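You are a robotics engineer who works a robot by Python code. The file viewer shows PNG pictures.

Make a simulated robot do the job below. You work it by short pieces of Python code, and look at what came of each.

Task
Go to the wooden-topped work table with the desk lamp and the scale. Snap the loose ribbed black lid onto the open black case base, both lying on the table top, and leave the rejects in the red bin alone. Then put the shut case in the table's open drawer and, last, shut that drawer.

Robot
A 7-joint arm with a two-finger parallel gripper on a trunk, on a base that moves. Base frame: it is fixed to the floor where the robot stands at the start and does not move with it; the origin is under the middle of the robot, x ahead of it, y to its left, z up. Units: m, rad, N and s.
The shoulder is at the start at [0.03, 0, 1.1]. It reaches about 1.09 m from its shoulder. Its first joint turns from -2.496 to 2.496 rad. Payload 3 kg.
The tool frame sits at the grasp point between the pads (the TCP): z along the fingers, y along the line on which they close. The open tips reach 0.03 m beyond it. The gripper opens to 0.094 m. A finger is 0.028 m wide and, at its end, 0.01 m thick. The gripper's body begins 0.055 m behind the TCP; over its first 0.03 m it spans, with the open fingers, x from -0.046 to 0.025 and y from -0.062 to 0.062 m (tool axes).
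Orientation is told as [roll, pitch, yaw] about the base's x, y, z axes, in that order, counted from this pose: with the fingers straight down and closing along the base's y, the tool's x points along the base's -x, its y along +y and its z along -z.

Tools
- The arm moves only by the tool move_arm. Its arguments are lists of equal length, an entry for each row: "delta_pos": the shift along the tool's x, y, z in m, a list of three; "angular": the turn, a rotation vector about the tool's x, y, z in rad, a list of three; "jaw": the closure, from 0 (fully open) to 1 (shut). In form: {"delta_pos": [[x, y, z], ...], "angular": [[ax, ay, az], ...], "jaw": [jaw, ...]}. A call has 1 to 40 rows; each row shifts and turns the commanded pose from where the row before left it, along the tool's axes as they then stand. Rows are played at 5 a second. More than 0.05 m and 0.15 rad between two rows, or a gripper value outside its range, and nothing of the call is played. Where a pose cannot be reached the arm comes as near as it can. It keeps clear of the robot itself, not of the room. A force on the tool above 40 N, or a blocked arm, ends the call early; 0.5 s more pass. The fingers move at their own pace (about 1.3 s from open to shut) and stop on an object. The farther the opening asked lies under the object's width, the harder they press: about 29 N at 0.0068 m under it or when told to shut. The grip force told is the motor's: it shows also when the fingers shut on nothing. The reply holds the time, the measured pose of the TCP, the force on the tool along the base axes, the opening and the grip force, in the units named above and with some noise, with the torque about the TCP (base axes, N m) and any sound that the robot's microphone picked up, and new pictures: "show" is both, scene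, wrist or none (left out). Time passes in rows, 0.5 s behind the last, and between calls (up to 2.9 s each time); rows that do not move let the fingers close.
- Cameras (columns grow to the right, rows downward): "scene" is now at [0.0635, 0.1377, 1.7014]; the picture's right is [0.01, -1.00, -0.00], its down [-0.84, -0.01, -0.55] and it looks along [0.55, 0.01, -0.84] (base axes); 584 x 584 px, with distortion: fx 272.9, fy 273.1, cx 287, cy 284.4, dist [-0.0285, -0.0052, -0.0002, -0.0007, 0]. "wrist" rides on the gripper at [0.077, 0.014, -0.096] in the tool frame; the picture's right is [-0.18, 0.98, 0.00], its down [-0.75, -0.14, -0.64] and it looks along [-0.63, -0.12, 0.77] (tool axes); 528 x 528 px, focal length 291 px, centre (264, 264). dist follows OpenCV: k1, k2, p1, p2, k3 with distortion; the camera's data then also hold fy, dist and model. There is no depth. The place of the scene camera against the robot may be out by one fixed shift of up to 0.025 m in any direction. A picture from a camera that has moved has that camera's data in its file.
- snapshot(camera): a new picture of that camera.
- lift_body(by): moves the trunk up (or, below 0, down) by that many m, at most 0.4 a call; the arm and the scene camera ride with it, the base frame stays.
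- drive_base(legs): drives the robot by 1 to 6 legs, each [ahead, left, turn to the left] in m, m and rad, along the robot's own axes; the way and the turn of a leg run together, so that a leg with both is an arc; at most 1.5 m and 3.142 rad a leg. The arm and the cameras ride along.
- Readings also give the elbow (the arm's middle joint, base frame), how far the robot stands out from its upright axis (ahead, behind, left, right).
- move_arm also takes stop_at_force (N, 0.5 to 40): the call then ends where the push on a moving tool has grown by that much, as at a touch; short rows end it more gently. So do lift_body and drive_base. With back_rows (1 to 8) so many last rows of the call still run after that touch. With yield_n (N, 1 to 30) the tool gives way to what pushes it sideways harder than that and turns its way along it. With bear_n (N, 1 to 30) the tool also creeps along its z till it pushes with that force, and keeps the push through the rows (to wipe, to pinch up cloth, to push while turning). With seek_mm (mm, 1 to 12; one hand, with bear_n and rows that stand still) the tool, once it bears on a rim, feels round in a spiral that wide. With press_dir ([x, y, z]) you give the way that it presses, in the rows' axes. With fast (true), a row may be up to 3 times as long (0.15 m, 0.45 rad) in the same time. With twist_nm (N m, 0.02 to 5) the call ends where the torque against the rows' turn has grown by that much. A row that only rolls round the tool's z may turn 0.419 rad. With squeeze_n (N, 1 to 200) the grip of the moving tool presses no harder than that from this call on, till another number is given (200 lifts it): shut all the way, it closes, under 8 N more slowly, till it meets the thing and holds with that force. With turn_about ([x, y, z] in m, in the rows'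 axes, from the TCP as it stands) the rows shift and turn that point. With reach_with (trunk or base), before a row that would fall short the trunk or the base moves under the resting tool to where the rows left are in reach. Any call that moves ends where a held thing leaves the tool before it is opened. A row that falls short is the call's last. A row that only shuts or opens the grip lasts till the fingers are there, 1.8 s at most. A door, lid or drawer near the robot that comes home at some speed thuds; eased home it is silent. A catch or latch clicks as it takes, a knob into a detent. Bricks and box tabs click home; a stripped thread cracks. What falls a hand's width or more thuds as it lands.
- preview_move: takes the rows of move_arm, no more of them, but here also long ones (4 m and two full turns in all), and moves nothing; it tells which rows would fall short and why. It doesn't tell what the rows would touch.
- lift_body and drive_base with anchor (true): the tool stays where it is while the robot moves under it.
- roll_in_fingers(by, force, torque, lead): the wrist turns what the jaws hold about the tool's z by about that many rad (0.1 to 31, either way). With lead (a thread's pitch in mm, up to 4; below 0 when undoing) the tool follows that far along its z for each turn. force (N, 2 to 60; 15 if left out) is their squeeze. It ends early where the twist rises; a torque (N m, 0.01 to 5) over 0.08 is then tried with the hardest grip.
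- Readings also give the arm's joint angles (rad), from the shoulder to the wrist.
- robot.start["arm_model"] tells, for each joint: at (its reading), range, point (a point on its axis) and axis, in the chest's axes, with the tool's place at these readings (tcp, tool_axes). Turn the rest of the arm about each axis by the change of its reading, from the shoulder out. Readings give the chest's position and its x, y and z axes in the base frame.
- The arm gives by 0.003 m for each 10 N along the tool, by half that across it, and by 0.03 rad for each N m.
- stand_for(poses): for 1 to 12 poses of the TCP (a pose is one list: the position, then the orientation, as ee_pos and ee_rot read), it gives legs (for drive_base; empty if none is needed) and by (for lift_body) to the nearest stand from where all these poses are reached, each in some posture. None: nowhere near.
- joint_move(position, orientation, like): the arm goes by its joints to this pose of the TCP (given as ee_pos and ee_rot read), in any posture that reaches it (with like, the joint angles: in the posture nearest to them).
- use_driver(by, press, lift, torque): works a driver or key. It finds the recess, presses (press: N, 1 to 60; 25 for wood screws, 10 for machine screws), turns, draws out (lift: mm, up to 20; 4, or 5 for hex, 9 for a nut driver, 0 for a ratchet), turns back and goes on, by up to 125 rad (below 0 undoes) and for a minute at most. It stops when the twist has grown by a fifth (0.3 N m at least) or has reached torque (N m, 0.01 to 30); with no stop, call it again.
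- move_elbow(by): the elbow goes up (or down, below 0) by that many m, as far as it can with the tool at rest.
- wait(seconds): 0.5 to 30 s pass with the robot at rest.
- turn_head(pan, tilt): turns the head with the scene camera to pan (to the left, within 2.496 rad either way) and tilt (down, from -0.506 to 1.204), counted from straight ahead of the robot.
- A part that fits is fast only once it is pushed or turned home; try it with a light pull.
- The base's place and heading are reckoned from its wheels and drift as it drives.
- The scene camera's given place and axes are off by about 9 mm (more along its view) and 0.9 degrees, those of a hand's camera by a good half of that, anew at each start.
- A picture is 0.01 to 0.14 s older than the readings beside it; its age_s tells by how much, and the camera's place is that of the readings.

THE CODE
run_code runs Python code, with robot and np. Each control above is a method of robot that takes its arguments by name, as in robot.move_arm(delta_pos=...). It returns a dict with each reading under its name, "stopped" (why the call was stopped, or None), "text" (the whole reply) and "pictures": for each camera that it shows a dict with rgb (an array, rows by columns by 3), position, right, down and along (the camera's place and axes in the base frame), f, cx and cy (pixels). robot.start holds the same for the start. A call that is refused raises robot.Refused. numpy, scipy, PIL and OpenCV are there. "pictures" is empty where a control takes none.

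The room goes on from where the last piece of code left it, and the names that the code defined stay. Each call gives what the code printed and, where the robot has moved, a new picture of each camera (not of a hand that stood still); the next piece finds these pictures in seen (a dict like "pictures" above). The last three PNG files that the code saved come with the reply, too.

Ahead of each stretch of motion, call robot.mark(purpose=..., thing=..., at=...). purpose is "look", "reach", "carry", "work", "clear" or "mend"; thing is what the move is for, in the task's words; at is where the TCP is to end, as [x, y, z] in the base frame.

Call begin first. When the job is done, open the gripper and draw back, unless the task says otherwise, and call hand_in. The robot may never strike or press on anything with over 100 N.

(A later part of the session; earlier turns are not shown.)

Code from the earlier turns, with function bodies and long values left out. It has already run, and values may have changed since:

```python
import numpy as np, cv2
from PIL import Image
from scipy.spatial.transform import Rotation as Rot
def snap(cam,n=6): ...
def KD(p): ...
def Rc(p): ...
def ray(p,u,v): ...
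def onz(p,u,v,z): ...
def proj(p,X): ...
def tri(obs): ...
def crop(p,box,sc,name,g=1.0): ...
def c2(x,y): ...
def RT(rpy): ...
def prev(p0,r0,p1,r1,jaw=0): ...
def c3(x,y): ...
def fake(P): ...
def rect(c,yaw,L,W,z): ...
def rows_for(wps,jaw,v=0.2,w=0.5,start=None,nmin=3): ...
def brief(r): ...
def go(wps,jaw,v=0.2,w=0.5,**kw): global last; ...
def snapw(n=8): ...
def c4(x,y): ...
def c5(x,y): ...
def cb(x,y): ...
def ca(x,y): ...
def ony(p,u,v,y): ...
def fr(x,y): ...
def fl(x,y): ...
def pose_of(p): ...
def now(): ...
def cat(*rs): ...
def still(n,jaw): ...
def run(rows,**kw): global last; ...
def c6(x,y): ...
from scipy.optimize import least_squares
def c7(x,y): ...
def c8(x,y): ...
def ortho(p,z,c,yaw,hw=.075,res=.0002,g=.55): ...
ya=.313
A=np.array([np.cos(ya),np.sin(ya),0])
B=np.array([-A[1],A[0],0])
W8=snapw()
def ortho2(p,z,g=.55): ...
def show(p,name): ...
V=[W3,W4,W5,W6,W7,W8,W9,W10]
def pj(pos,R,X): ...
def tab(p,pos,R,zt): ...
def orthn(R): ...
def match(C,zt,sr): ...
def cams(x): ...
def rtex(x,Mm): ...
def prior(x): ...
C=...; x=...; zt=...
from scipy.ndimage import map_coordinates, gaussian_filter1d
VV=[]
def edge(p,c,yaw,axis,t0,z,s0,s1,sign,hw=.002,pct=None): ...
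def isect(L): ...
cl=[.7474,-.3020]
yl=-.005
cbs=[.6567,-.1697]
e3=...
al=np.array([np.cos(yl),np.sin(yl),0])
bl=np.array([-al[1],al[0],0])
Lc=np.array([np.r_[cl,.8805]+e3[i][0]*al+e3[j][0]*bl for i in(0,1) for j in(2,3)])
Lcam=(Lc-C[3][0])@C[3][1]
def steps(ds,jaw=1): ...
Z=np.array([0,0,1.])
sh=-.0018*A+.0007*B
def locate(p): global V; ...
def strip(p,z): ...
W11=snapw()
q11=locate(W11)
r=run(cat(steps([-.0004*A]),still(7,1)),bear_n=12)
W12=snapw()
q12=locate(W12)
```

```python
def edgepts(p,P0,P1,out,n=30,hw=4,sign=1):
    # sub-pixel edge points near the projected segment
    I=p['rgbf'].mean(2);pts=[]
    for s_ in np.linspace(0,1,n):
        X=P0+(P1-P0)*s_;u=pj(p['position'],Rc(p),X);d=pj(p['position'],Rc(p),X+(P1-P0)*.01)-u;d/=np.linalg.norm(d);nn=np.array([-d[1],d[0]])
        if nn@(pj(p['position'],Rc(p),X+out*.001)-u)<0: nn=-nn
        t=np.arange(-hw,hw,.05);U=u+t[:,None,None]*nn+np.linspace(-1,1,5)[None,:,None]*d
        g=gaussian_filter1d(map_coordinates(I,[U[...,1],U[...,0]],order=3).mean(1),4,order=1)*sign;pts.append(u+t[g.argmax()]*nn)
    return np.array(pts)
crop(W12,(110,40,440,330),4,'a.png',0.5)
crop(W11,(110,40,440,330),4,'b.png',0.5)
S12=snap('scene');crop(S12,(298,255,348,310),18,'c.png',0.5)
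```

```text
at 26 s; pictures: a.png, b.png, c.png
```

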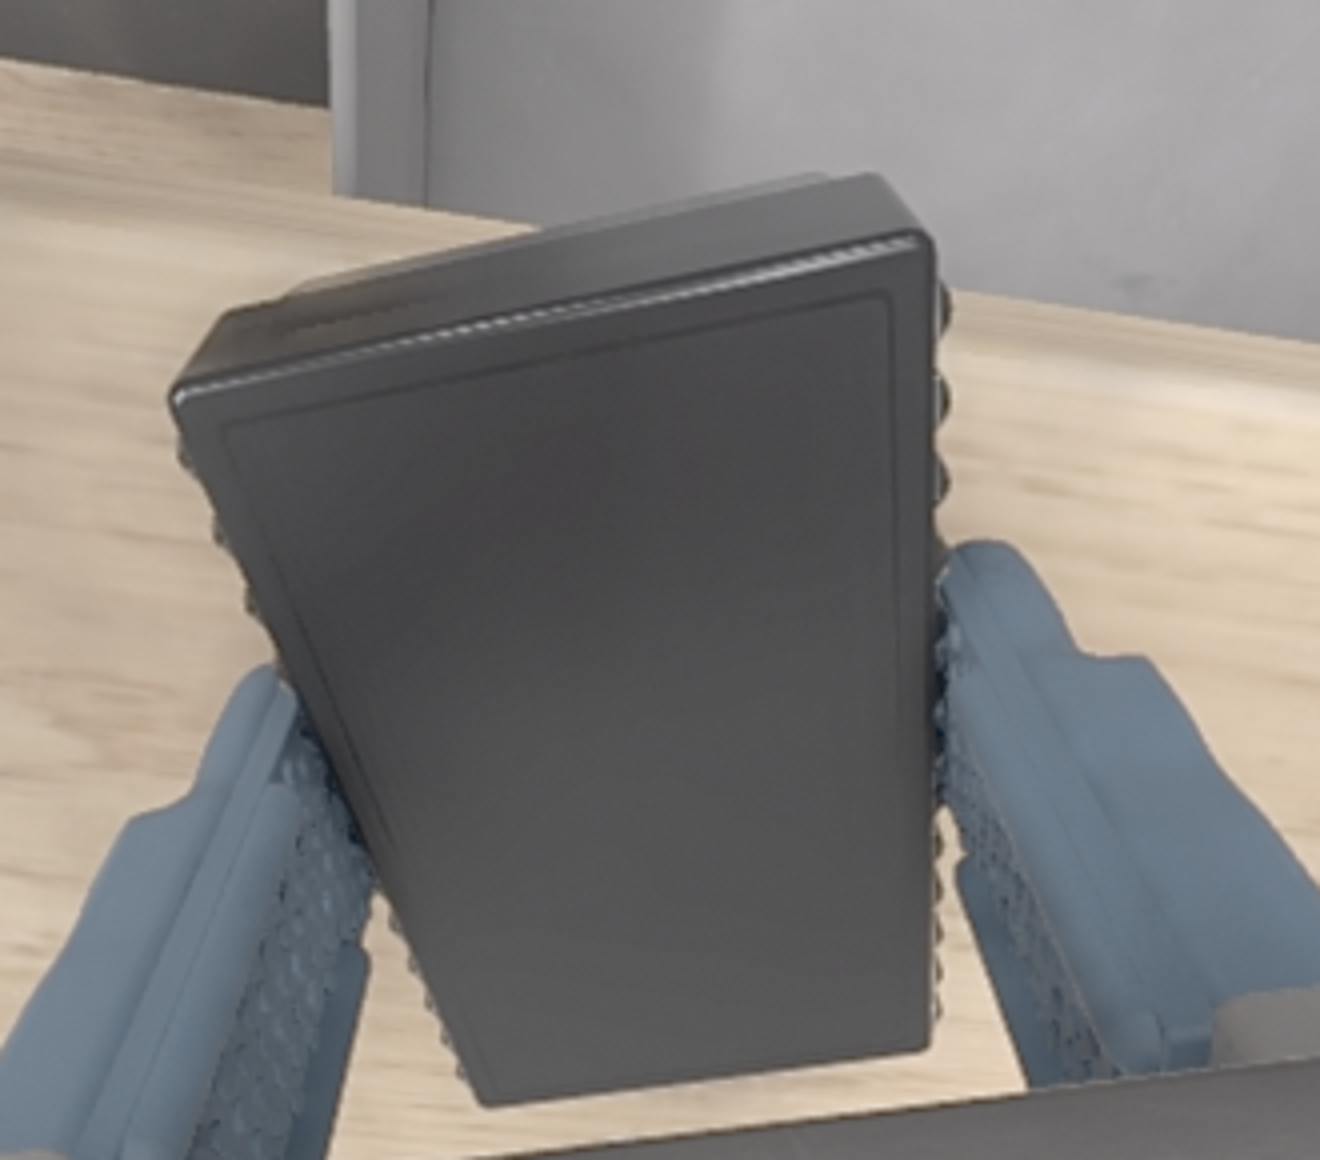

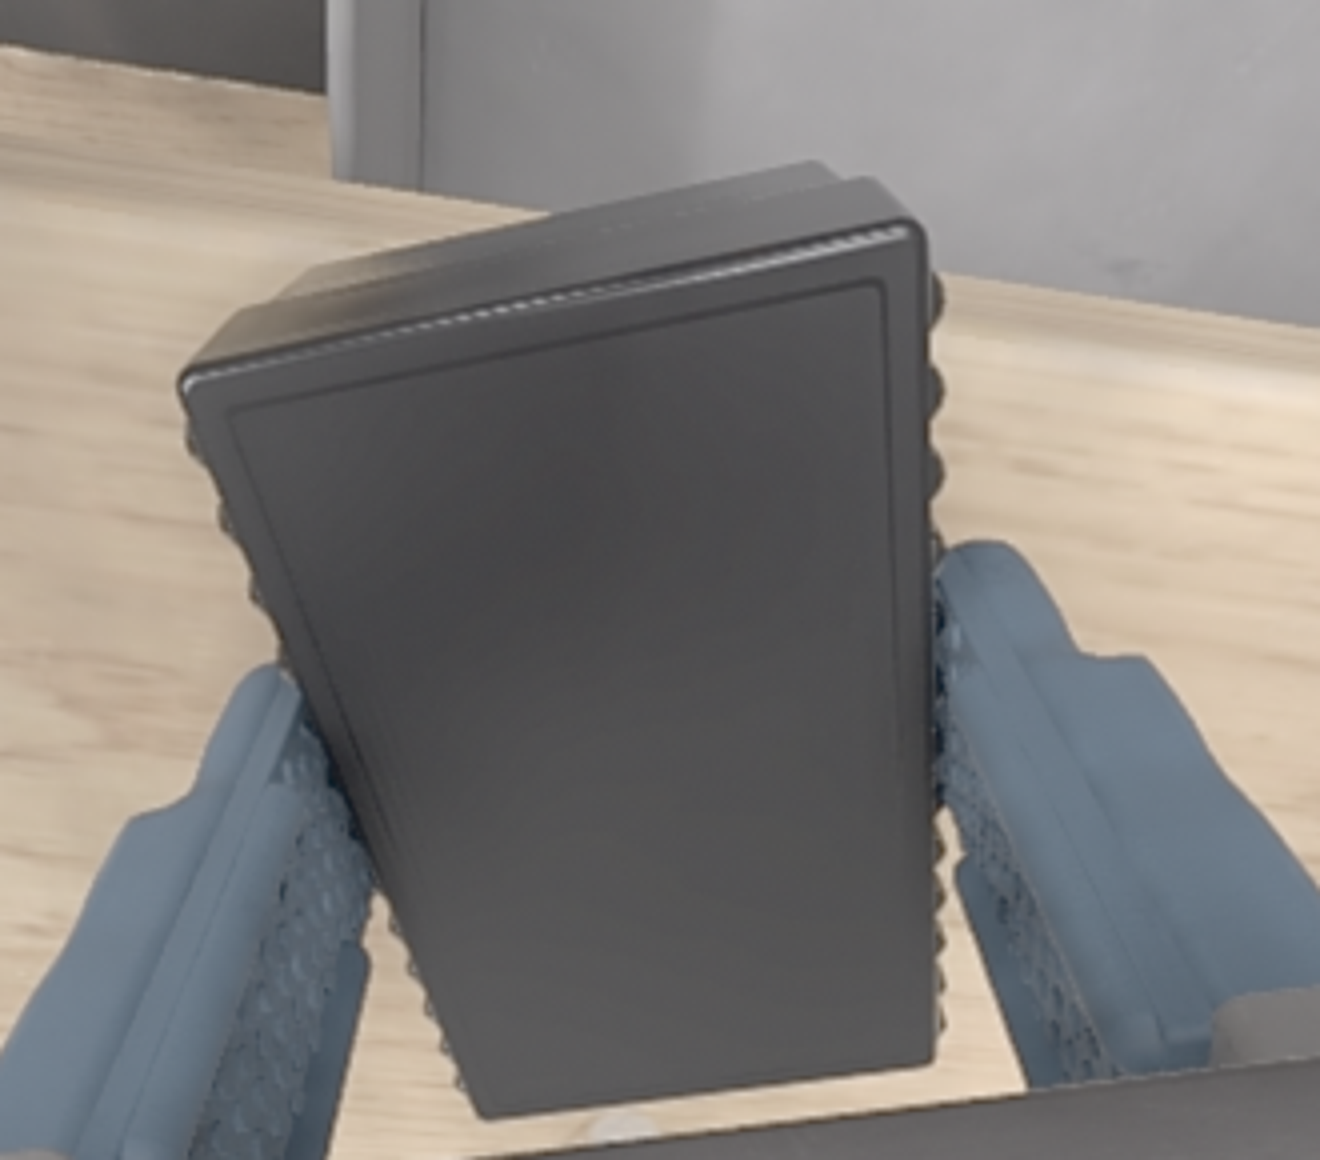

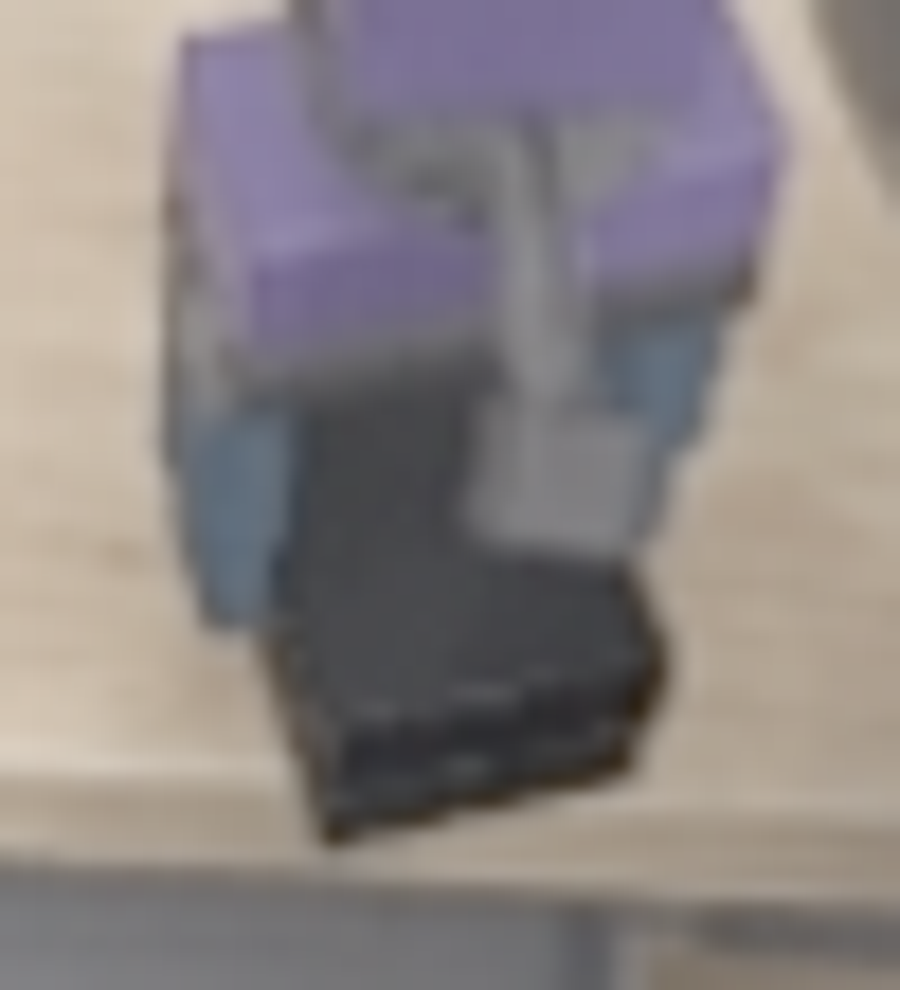

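```python
# lid model from the view before the slip (q11): picked features, lifted on to the known lid heights
f11=[(884,278),(228,408),(935,1062),(479,1122),(929,211),(170,369),(873,175),(238,308)]
f12=[(892,291),(220,425),(931,1047),(481,1110),(936,222),(162,384),(878,171),(226,310)]
hs=[.0215,.0215,.0205,.0205,.0205,.0205,.0005,.0005]
Y=Lcam@Rc(q11).T+q11['position'];o=Y.mean(0);ea=Y[0]+Y[1]-Y[2]-Y[3];ea/=np.linalg.norm(ea);eb=Y[0]+Y[2]-Y[1]-Y[3];eb-=ea*(ea@eb);eb/=np.linalg.norm(eb);RL=np.c_[ea,eb,np.cross(ea,eb)]
LM=[]
for f,hh in zip(f11,hs):
    oo,d=ray(q11,*c6(*f));oo=RL.T@(oo-o);d=RL.T@d;LM.append(oo+d*(hh-oo[2])/d[2])
LM=np.array(LM);print(LM.round(4));Ym=(Y-o)@RL
RB=np.c_[A,B,Z]
def lidpose(q,fs):
    U=np.array([c6(*f) for f in fs]);F=lambda y,M:M@(RB@Rot.from_rotvec(y[3:]).as_matrix()).T+np.r_[cbs,0]+RB@y[:3]
    s_=least_squares(lambda y:(pj(q['position'],Rc(q),F(y,LM))-U).ravel(),[0,0,.9,0,0,0],x_scale=1e-3)
    print('lid a,b,z,roll,pitch,yaw',s_.x.round(4),'rms',s_.fun.std().round(2));print(((F(s_.x,Ym)-np.r_[cbs,0])@RB).round(4).tolist());return s_.x
lidpose(q11,f11);y12=lidpose(q12,f12)
for q in(VV[4],VV[5],VV[6],VV[7],q11,q12):
    print([round(edge(q,cbs,ya,'a',-.0512,.8805,s0,s0+.012,-1,hw=.0012)[0],4) for s0 in(-.029,-.016,.002,.015)])
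```

```text
[[-0.0487  0.0293  0.0215]
 [-0.0488 -0.0291  0.0215]
 [ 0.0524  0.0329  0.0205]
 [ 0.0532 -0.0328  0.0205]
 [-0.0528  0.0333  0.0205]
 [-0.0526 -0.0332  0.0205]
 [-0.0527  0.0321  0.0005]
 [-0.0527 -0.032   0.0005]]
lid a,b,z,roll,pitch,yaw [-6.000e-04 -1.000e-03  9.076e-01 -1.000e-04  8.000e-03  1.200e-03] rms 0.0
[[0.052, 0.032, 0.9072], [0.052, -0.0339, 0.9072], [-0.0533, 0.0319, 0.9081], [-0.0532, -0.034, 0.9081]]
lid a,b,z,roll,pitch,yaw [-2.300e-03 -1.100e-03  9.037e-01 -1.210e-02  7.300e-02  8.000e-04] rms 0.2
[[0.0501, 0.0319, 0.8994], [0.0502, -0.0341, 0.9002], [-0.0548, 0.0318, 0.9071], [-0.0548, -0.0341, 0.9079]]
[np.float64(-0.0504), np.float64(-0.0504), np.float64(-0.0505), np.float64(-0.0505)]
[np.float64(-0.0504), np.float64(-0.0504), np.float64(-0.0505), np.float64(-0.0505)]
[np.float64(-0.0505), np.float64(-0.0505), np.float64(-0.0506), np.float64(-0.0506)]
[np.float64(-0.051), np.float64(-0.051), np.float64(-0.051), np.float64(-0.051)]
[np.float64(-0.0513), np.float64(-0.0514), np.float64(-0.0514), np.float64(-0.0514)]
[np.float64(-0.0518), np.float64(-0.0518), np.float64(-0.0506), np.float64(-0.052)]
at 26 s; pictures: none, as the robot has not moved
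```

```python
robot.mark(purpose='mend',thing='ribbed black lid caught on the near rim',at=[0.657,-0.171,0.937])
r=run(steps([.003*Z,.0026*Z,0*Z,-.0007*A,-.0007*A,-.0006*A,0*Z,0*Z]));print(r['mean force'] if 'mean force' in r else '')
W13=snapw();print(pose_of(W13));q13=locate(W13);y13=lidpose(q13,f12)
Image.fromarray(np.vstack([strip(p,.8805) for p in(q11,q12,q13)])).resize((1500,720),Image.BICUBIC).save('a.png')
crop(W13,(110,40,440,330),4,'b.png',0.5)
```

```text
{'stopped': None, 'time_s': 28.7, 'ee_pos': [0.657, -0.1711, 0.9399], 'ee_rot': [0.003, 0.004, 0.313], 'ft_force': [-0.4, -0.5, -0.1], 'torque': [0.02, 0.0, 0.02], 'opening': 0.069, 'grip_force': 29.1, 'joint angles': [-0.005, 0.346, -0.157, 0.356, 0.258, 0.225, -0.244]} []
[0.13, -0.07, -0.2]
[ 6.56380750e-01 -1.70095347e-01  9.40188656e-01  6.09858060e-04
  3.94248385e-03  3.13985692e-01]
lid corners [[0.0492, 0.0333, 0.9053], [0.0493, -0.0327, 0.9053], [-0.056, 0.0331, 0.9061], [-0.0559, -0.0328, 0.9061]]
base near -0.05180000000000003
lid a,b,z,roll,pitch,yaw [-4.20e-03  1.00e-04  9.06e-01 -6.50e-03  6.30e-02  1.70e-03] rms 0.2
[[0.0483, 0.0332, 0.9025], [0.0484, -0.0328, 0.9029], [-0.0567, 0.033, 0.9091], [-0.0566, -0.0329, 0.9095]]
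at 29 s; pictures: scene, wrist, a.png, b.png
```

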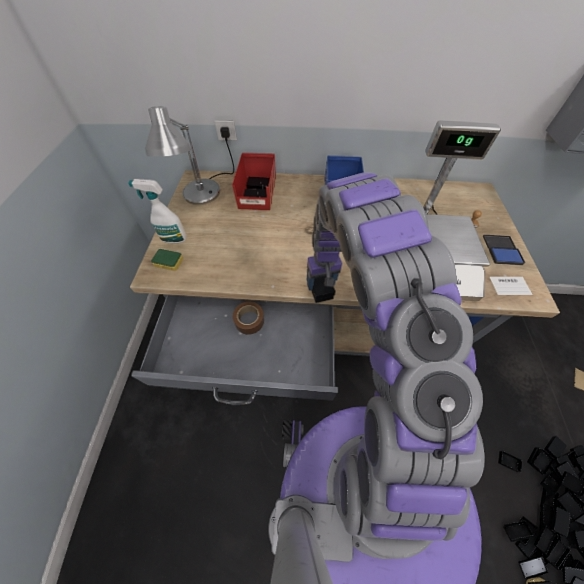

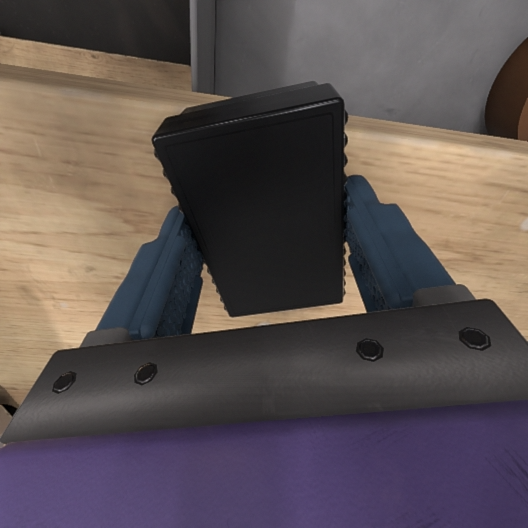

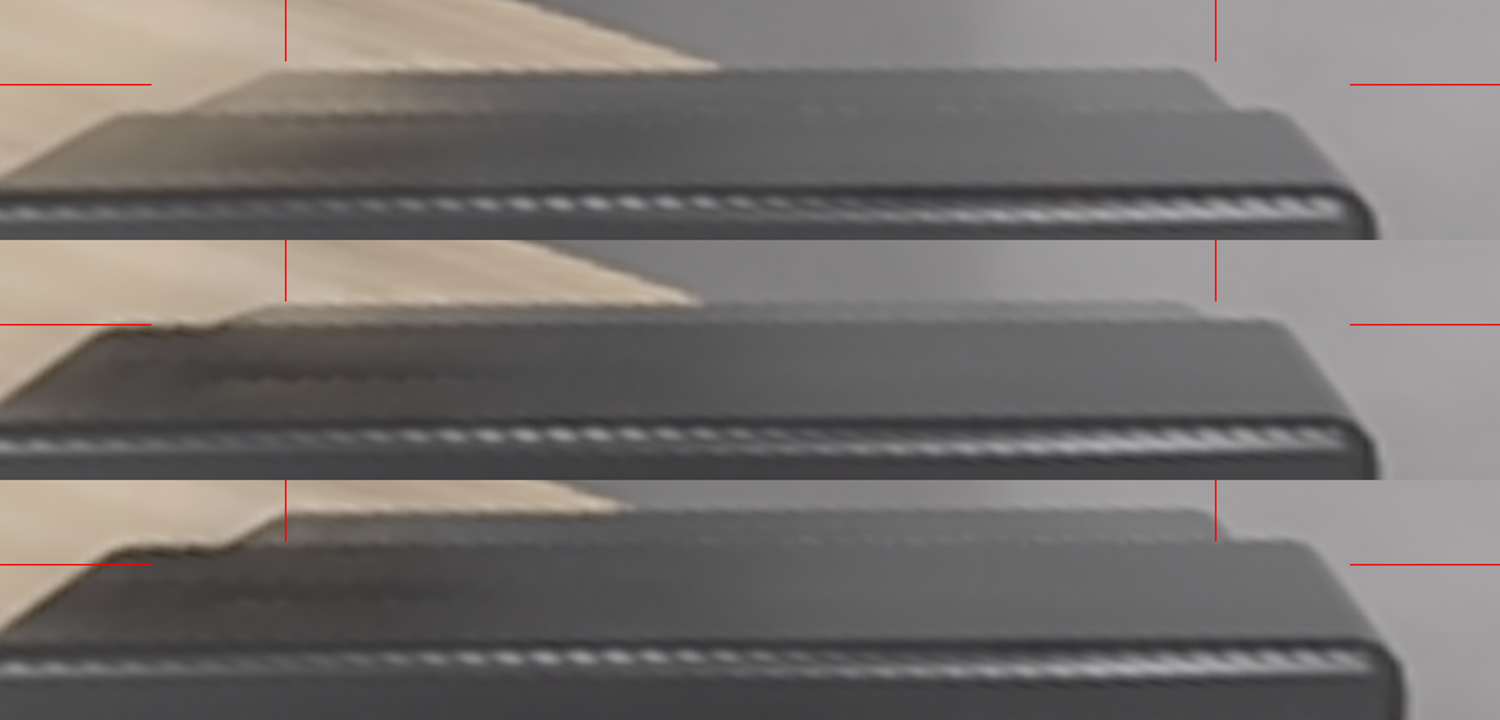

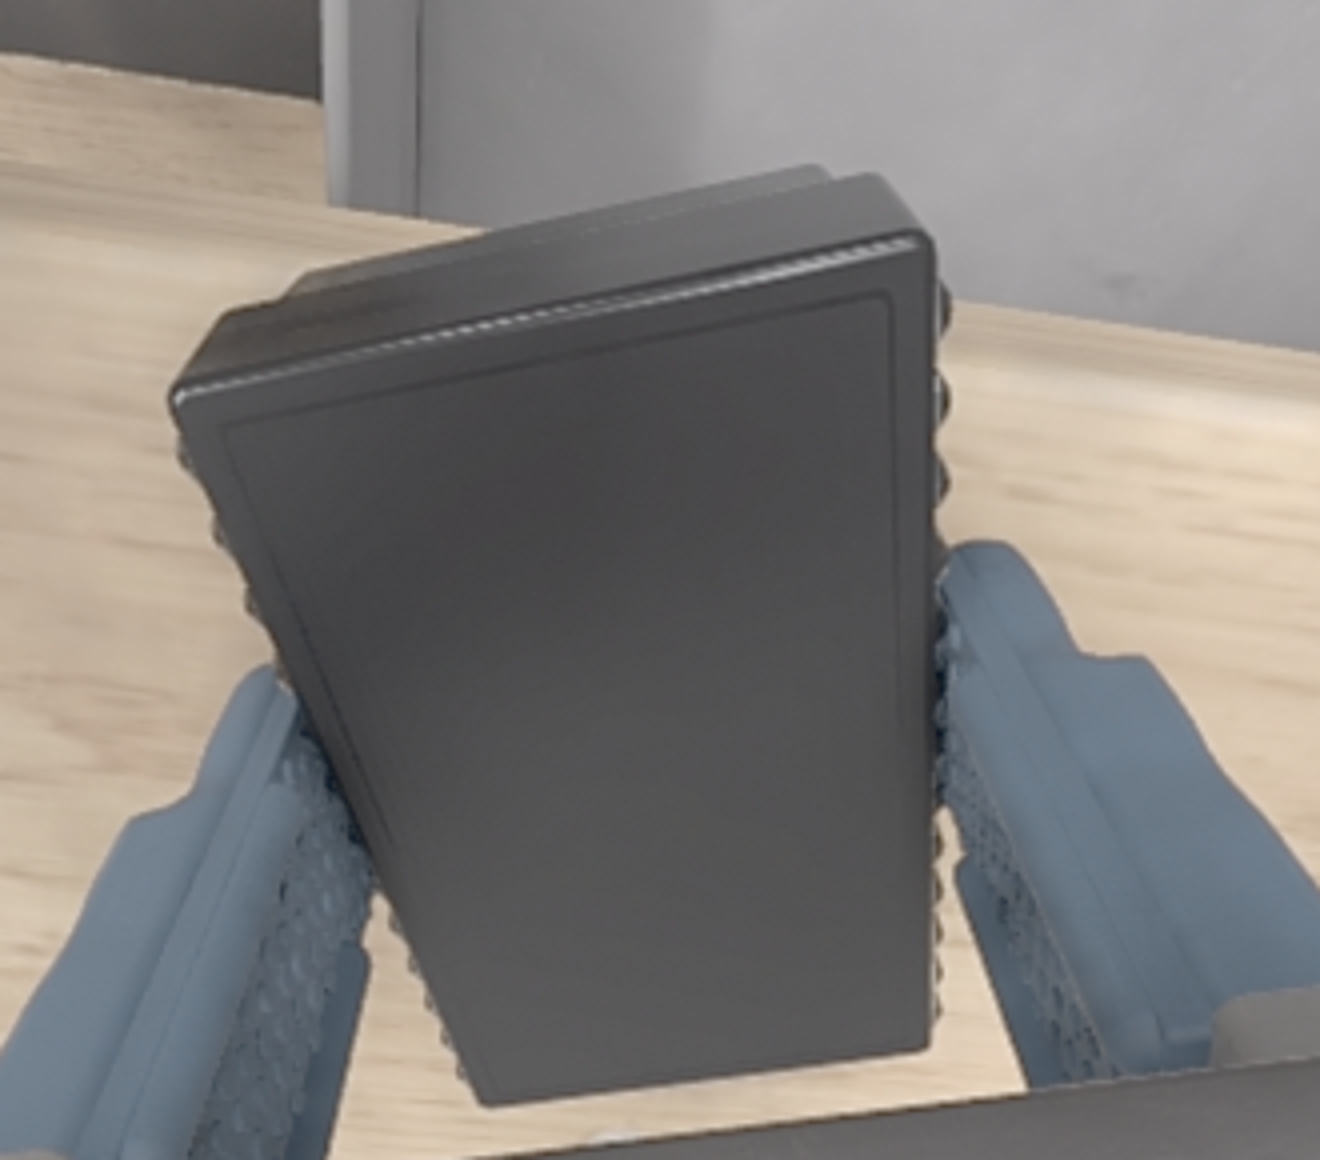

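```python
robot.mark(purpose='work',thing='ribbed black lid onto the case base',at=[0.655,-0.171,0.925])
n=6
rows=dict(delta_pos=[[.00012,0,0]]*n,angular=[[0,-.063/n,0]]*n,jaw=[1.]*n)
dn=(Rot.from_rotvec([0,-.063,0]).as_matrix().T@np.array([0,0,.002])).tolist()
rows=cat(rows,dict(delta_pos=[dn]*8,angular=[[0,0,0]]*8,jaw=[1.]*8))
r=run(rows,turn_about=[-.05,0,.034],stop_at_force=5);print(r['text'])
W14=snapw();print(pose_of(W14));q14=locate(W14);y14=lidpose(q14,f12)
def strip(p,z):
    im=ortho(p,z,cbs,ya,hw=.07,res=.0001)[100:300,200:1200].copy()
    for u in(500-310,500+310): cv2.line(im,(u,0),(u,40),(255,0,0),1)
    cv2.line(im,(0,96),(100,96),(255,0,0),1);cv2.line(im,(900,96),(1000,96),(255,0,0),1)
    return im
Image.fromarray(np.vstack([strip(p,.8805) for p in(q13,q14)])).resize((1500,600),Image.BICUBIC).save('a.png')
crop(W14,(110,40,440,330),4,'b.png',0.5)
```

```text
{'stopped': "stopped in row 14: the force on the tool changed by as much as was asked; the commanded pose now lies on the row's line, as far along as the tool got", 'time_s': 32.2, 'ee_pos': [0.6538, -0.1715, 0.9248], 'ee_rot': [0.001, -0.059, 0.313], 'ft_force': [-0.5, 0.6, 0.4], 'torque': [0.03, -0.08, 0.01], 'opening': 0.069, 'grip_force': 29.3, 'joint angles': [-0.035, 0.346, -0.131, 0.38, 0.276, 0.175, -0.291]} []
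time_s: 32.2
ee_pos: [0.6538, -0.1715, 0.9248]
ee_rot: [0.001, -0.059, 0.313]
ft_force: [-0.5, 0.6, 0.4]
torque: [0.03, -0.08, 0.01]
opening: 0.069
grip_force: 29.3
joint angles: [-0.035, 0.346, -0.131, 0.38, 0.276, 0.175, -0.291]
elbow: [0.529, -0.1855, 1.3576]
joints allow a turn about the tool's z of: [3.316, -2.967]
trunk travel left (down, up): [-0.192, 0.198]
robot x, y, heading: [0.0731, -0.2556, -0.009]
stands out: [0.626, 0.284, 0.262, 0.262]
chest position: [0.0754, -0.2562, 1.1833]
chest axes: [[1.0, -0.0074, -0.0027], [0.0074, 1.0, -0.0011], [0.0027, 0.0011, 1.0]]
head pan, tilt: [0.099, 0.988]
heard: snap
stopped in row 14: the force on the tool changed by as much as was asked; the commanded pose now lies on the row's line, as far along as the tool got
[ 0.6542401  -0.17119364  0.92448927  0.00323031 -0.0568954   0.31394888]
lid corners [[0.0494, 0.0332, 0.8932], [0.0495, -0.0328, 0.8931], [-0.0557, 0.033, 0.8875], [-0.0556, -0.0329, 0.8874]]
base near -0.05188000000000002
lid a,b,z,roll,pitch,yaw [-0.004   0.      0.8905 -0.0057  0.0013  0.002 ] rms 0.2
[[0.0486, 0.0331, 0.8903], [0.0487, -0.0328, 0.8906], [-0.0566, 0.0329, 0.8904], [-0.0565, -0.033, 0.8908]]
at 32 s; pictures: scene, wrist, a.png, b.png
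```

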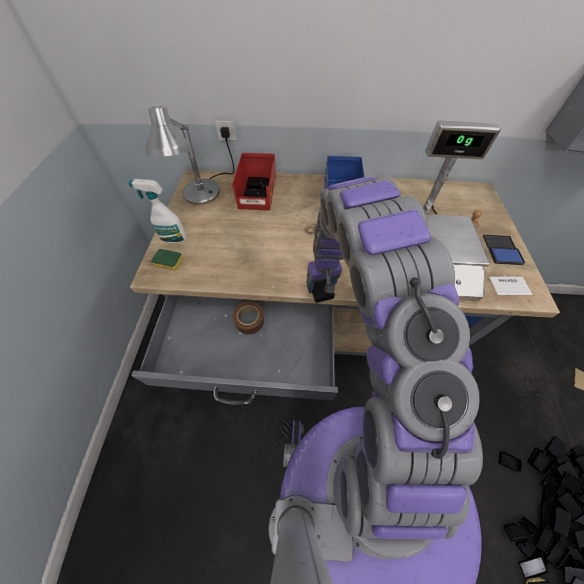

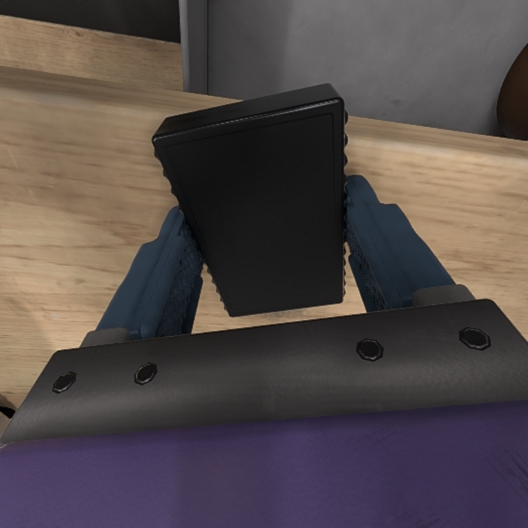

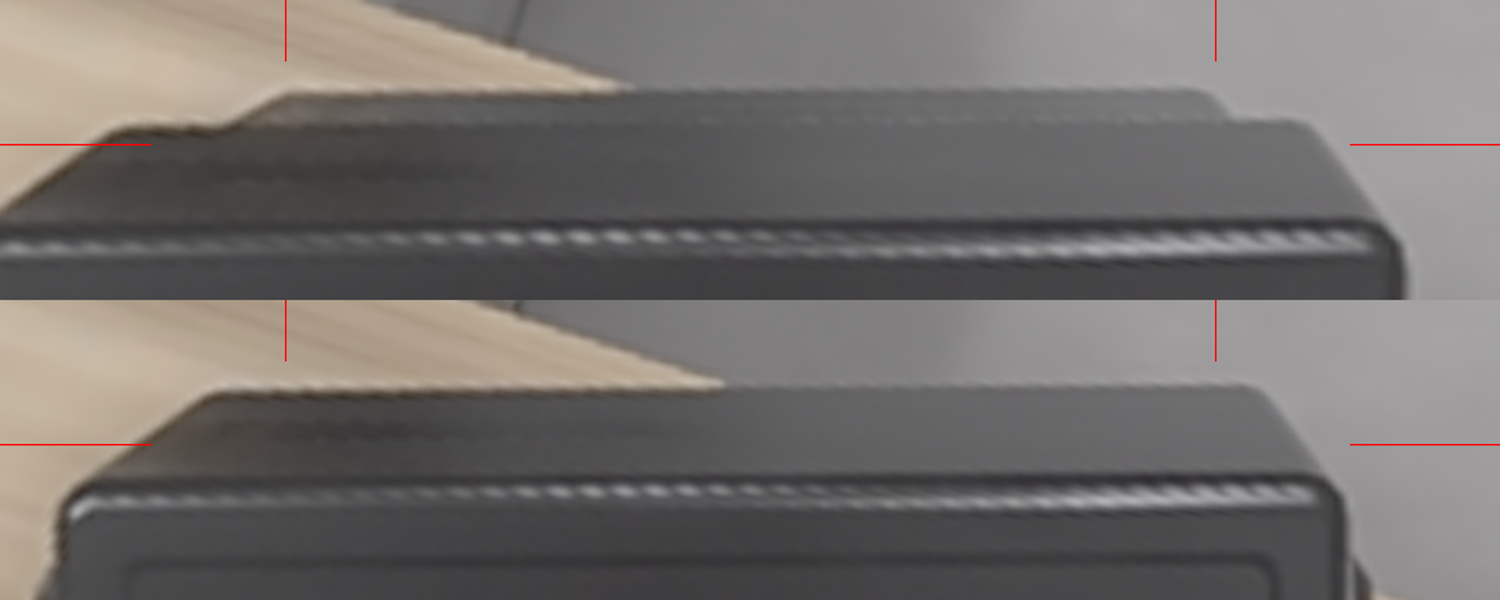

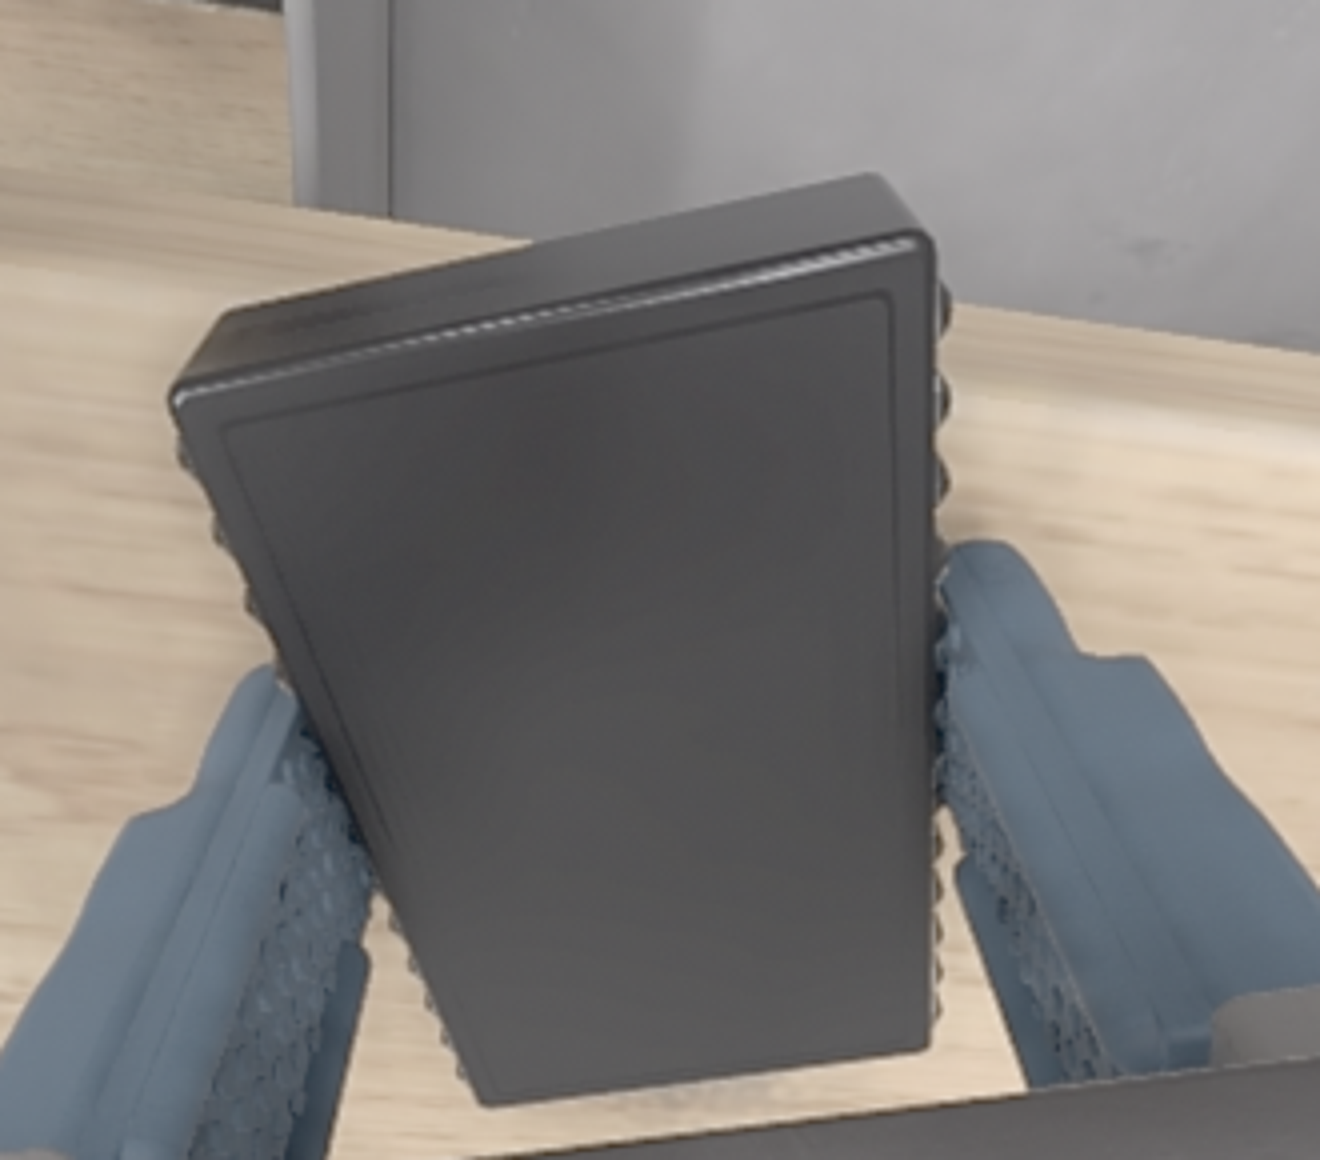

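```python
pd=(RT(now()[3:]).T@(-Z)).tolist()
r=run(still(6,1),bear_n=22,press_dir=pd);print(r['text'])
W15=snapw();print(pose_of(W15));q15=locate(W15);y15=lidpose(q15,f12)
crop(W15,(110,40,440,330),4,'b.png',0.5)
S15=snap('scene')
```

```text
{'stopped': None, 'time_s': 33.5, 'ee_pos': [0.6551, -0.1718, 0.9243], 'ee_rot': [0.005, -0.065, 0.312], 'ft_force': [-2.1, -0.4, 22.2], 'torque': [0.18, -0.1, 0.02], 'opening': 0.069, 'grip_force': 28.8, 'joint angles': [-0.035, 0.349, -0.127, 0.379, 0.276, 0.173, -0.297]} []
time_s: 33.5
ee_pos: [0.6551, -0.1718, 0.9243]
ee_rot: [0.005, -0.065, 0.312]
ft_force: [-2.1, -0.4, 22.2]
mean force: [-1.5, -0.08, 17.38]
torque: [0.18, -0.1, 0.02]
opening: 0.069
grip_force: 28.8
joint angles: [-0.035, 0.349, -0.127, 0.379, 0.276, 0.173, -0.297]
elbow: [0.5262, -0.1842, 1.3568]
joints allow a turn about the tool's z of: [3.316, -2.967]
trunk travel left (down, up): [-0.192, 0.198]
robot x, y, heading: [0.0731, -0.2556, -0.009]
stands out: [0.626, 0.284, 0.262, 0.263]
chest position: [0.0736, -0.2575, 1.1844]
chest axes: [[1.0, -0.0074, -0.0004], [0.0074, 1.0, -0.0005], [0.0004, 0.0005, 1.0]]
head pan, tilt: [0.099, 0.988]
[ 0.65350672 -0.16970469  0.92466305  0.00628868 -0.0655391   0.31353242]
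lid corners [[0.0499, 0.033, 0.8929], [0.05, -0.0329, 0.8926], [-0.0552, 0.0328, 0.8864], [-0.055, -0.0331, 0.8861]]
base near -0.051620000000000034
lid a,b,z,roll,pitch,yaw [-3.400e-03 -1.000e-04  8.897e-01 -2.900e-03 -6.600e-03  2.300e-03] rms 0.2
[[0.0491, 0.033, 0.89], [0.0492, -0.033, 0.8901], [-0.0561, 0.0327, 0.8893], [-0.056, -0.0332, 0.8894]]
at 34 s; pictures: scene, wrist, b.png
```

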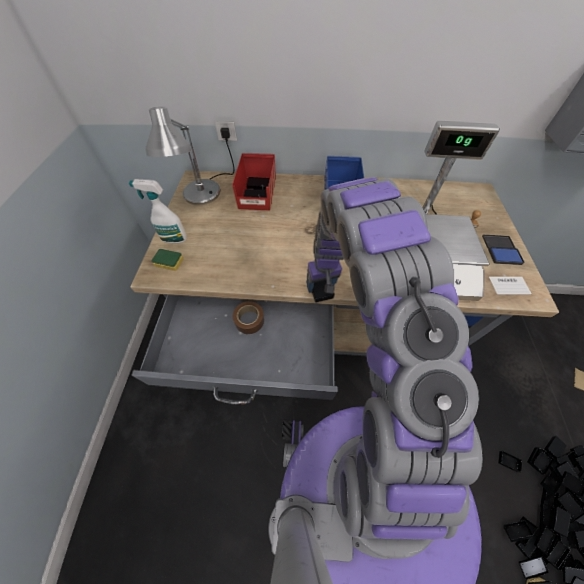

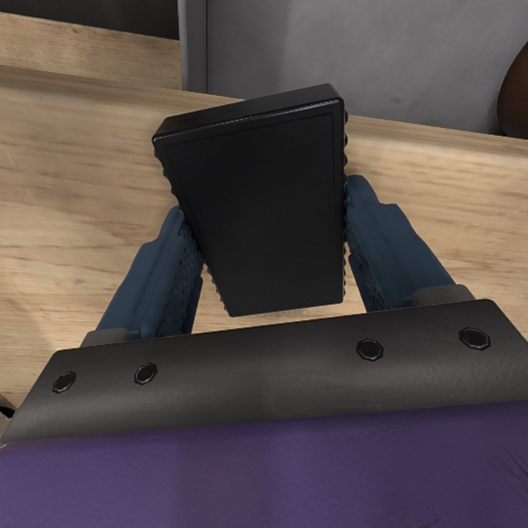

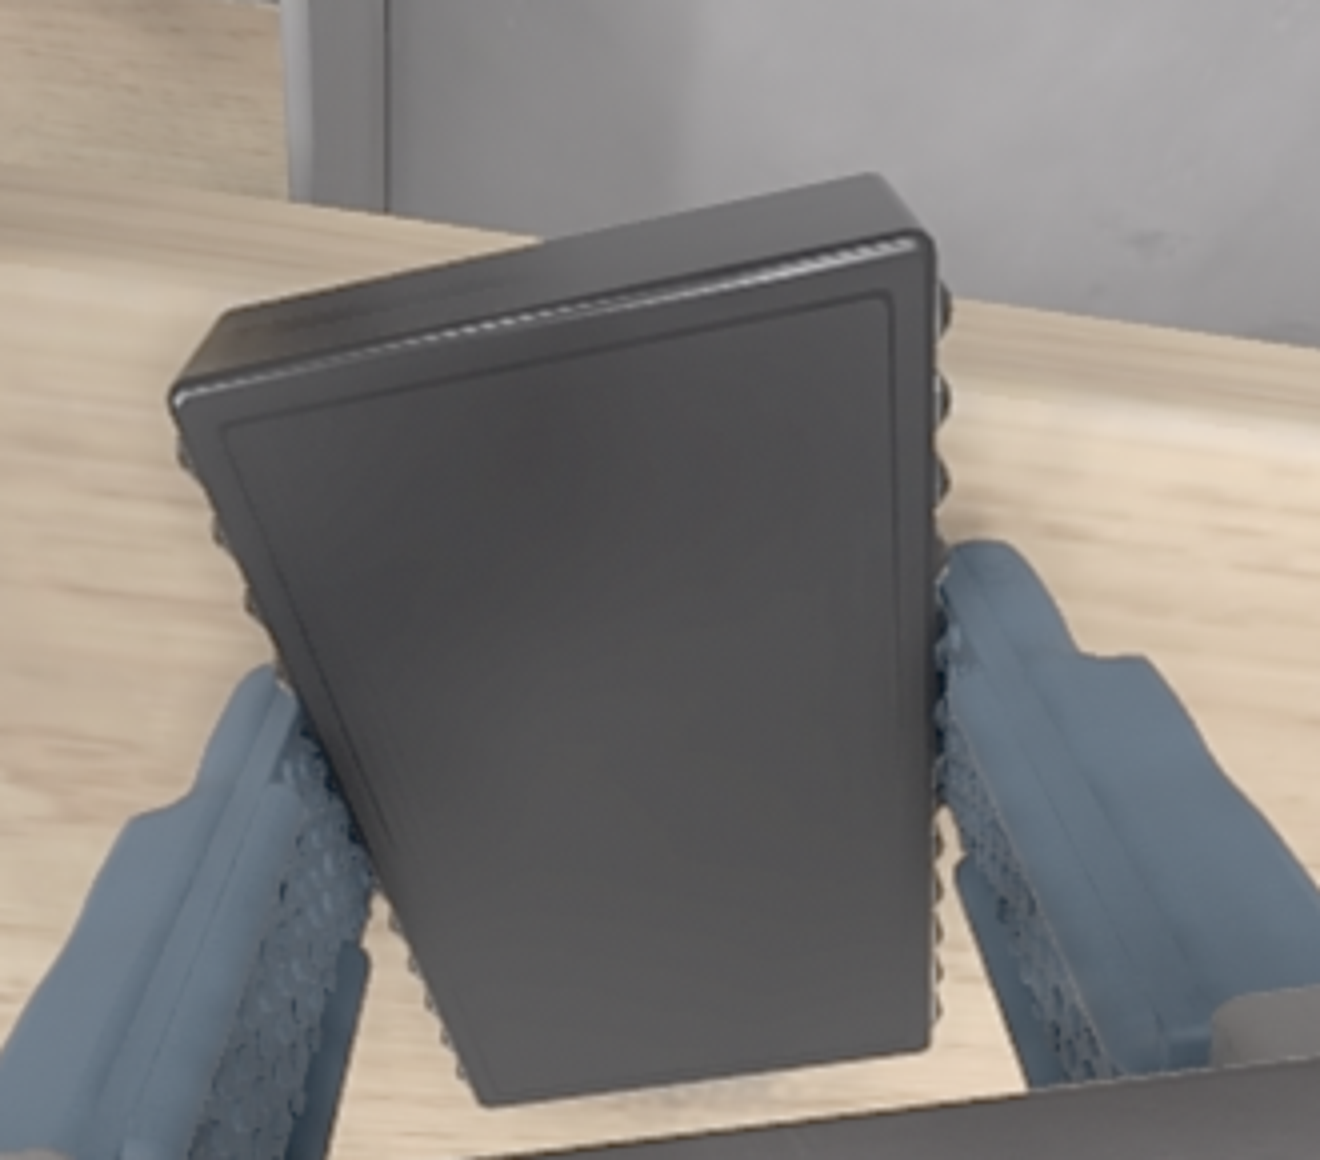

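```python
robot.mark(purpose='carry',thing='shut case',at=[0.46,-0.10,0.79])
r=run(steps([d*Z for d in(.004,.006,.008,.010,.008,.004)]));print(r['text'])
W16=snapw();print(pose_of(W16));S16=snap('scene')
crop(W16,(110,20,440,330),3,'a.png',0.5)
crop(S15,(298,255,348,310),12,'b.png',0.5);crop(S16,(298,255,348,310),12,'c.png',0.5)
Image.fromarray(np.hstack([np.array(Image.open(f)) for f in('b.png','c.png')])).save('b.png')
crop(S16,(120,280,350,415),6,'c.png',0.8)
```

```text
{'stopped': None, 'time_s': 35.2, 'ee_pos': [0.6538, -0.1722, 0.9551], 'ee_rot': [0.0, -0.058, 0.312], 'ft_force': [-0.2, 0.5, -0.9], 'torque': [-0.04, 0.02, -0.01], 'opening': 0.069, 'grip_force': 28.6, 'joint angles': [-0.04, 0.323, -0.126, 0.386, 0.272, 0.192, -0.291]} []
time_s: 35.2
ee_pos: [0.6538, -0.1722, 0.9551]
ee_rot: [0.0, -0.058, 0.312]
ft_force: [-0.2, 0.5, -0.9]
torque: [-0.04, 0.02, -0.01]
opening: 0.069
grip_force: 28.6
joint angles: [-0.04, 0.323, -0.126, 0.386, 0.272, 0.192, -0.291]
elbow: [0.5154, -0.1826, 1.3849]
joints allow a turn about the tool's z of: [3.316, -2.967]
trunk travel left (down, up): [-0.192, 0.198]
robot x, y, heading: [0.0732, -0.2557, -0.009]
stands out: [0.625, 0.284, 0.262, 0.262]
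chest position: [0.0764, -0.2563, 1.1843]
chest axes: [[1.0, -0.0074, -0.0028], [0.0074, 1.0, -0.0013], [0.0029, 0.0013, 1.0]]
head pan, tilt: [0.099, 0.988]
[ 0.65380401 -0.1711226   0.95585952  0.00356227 -0.05415591  0.31295428]
at 35 s; pictures: scene, wrist, a.png, b.png, c.png
```

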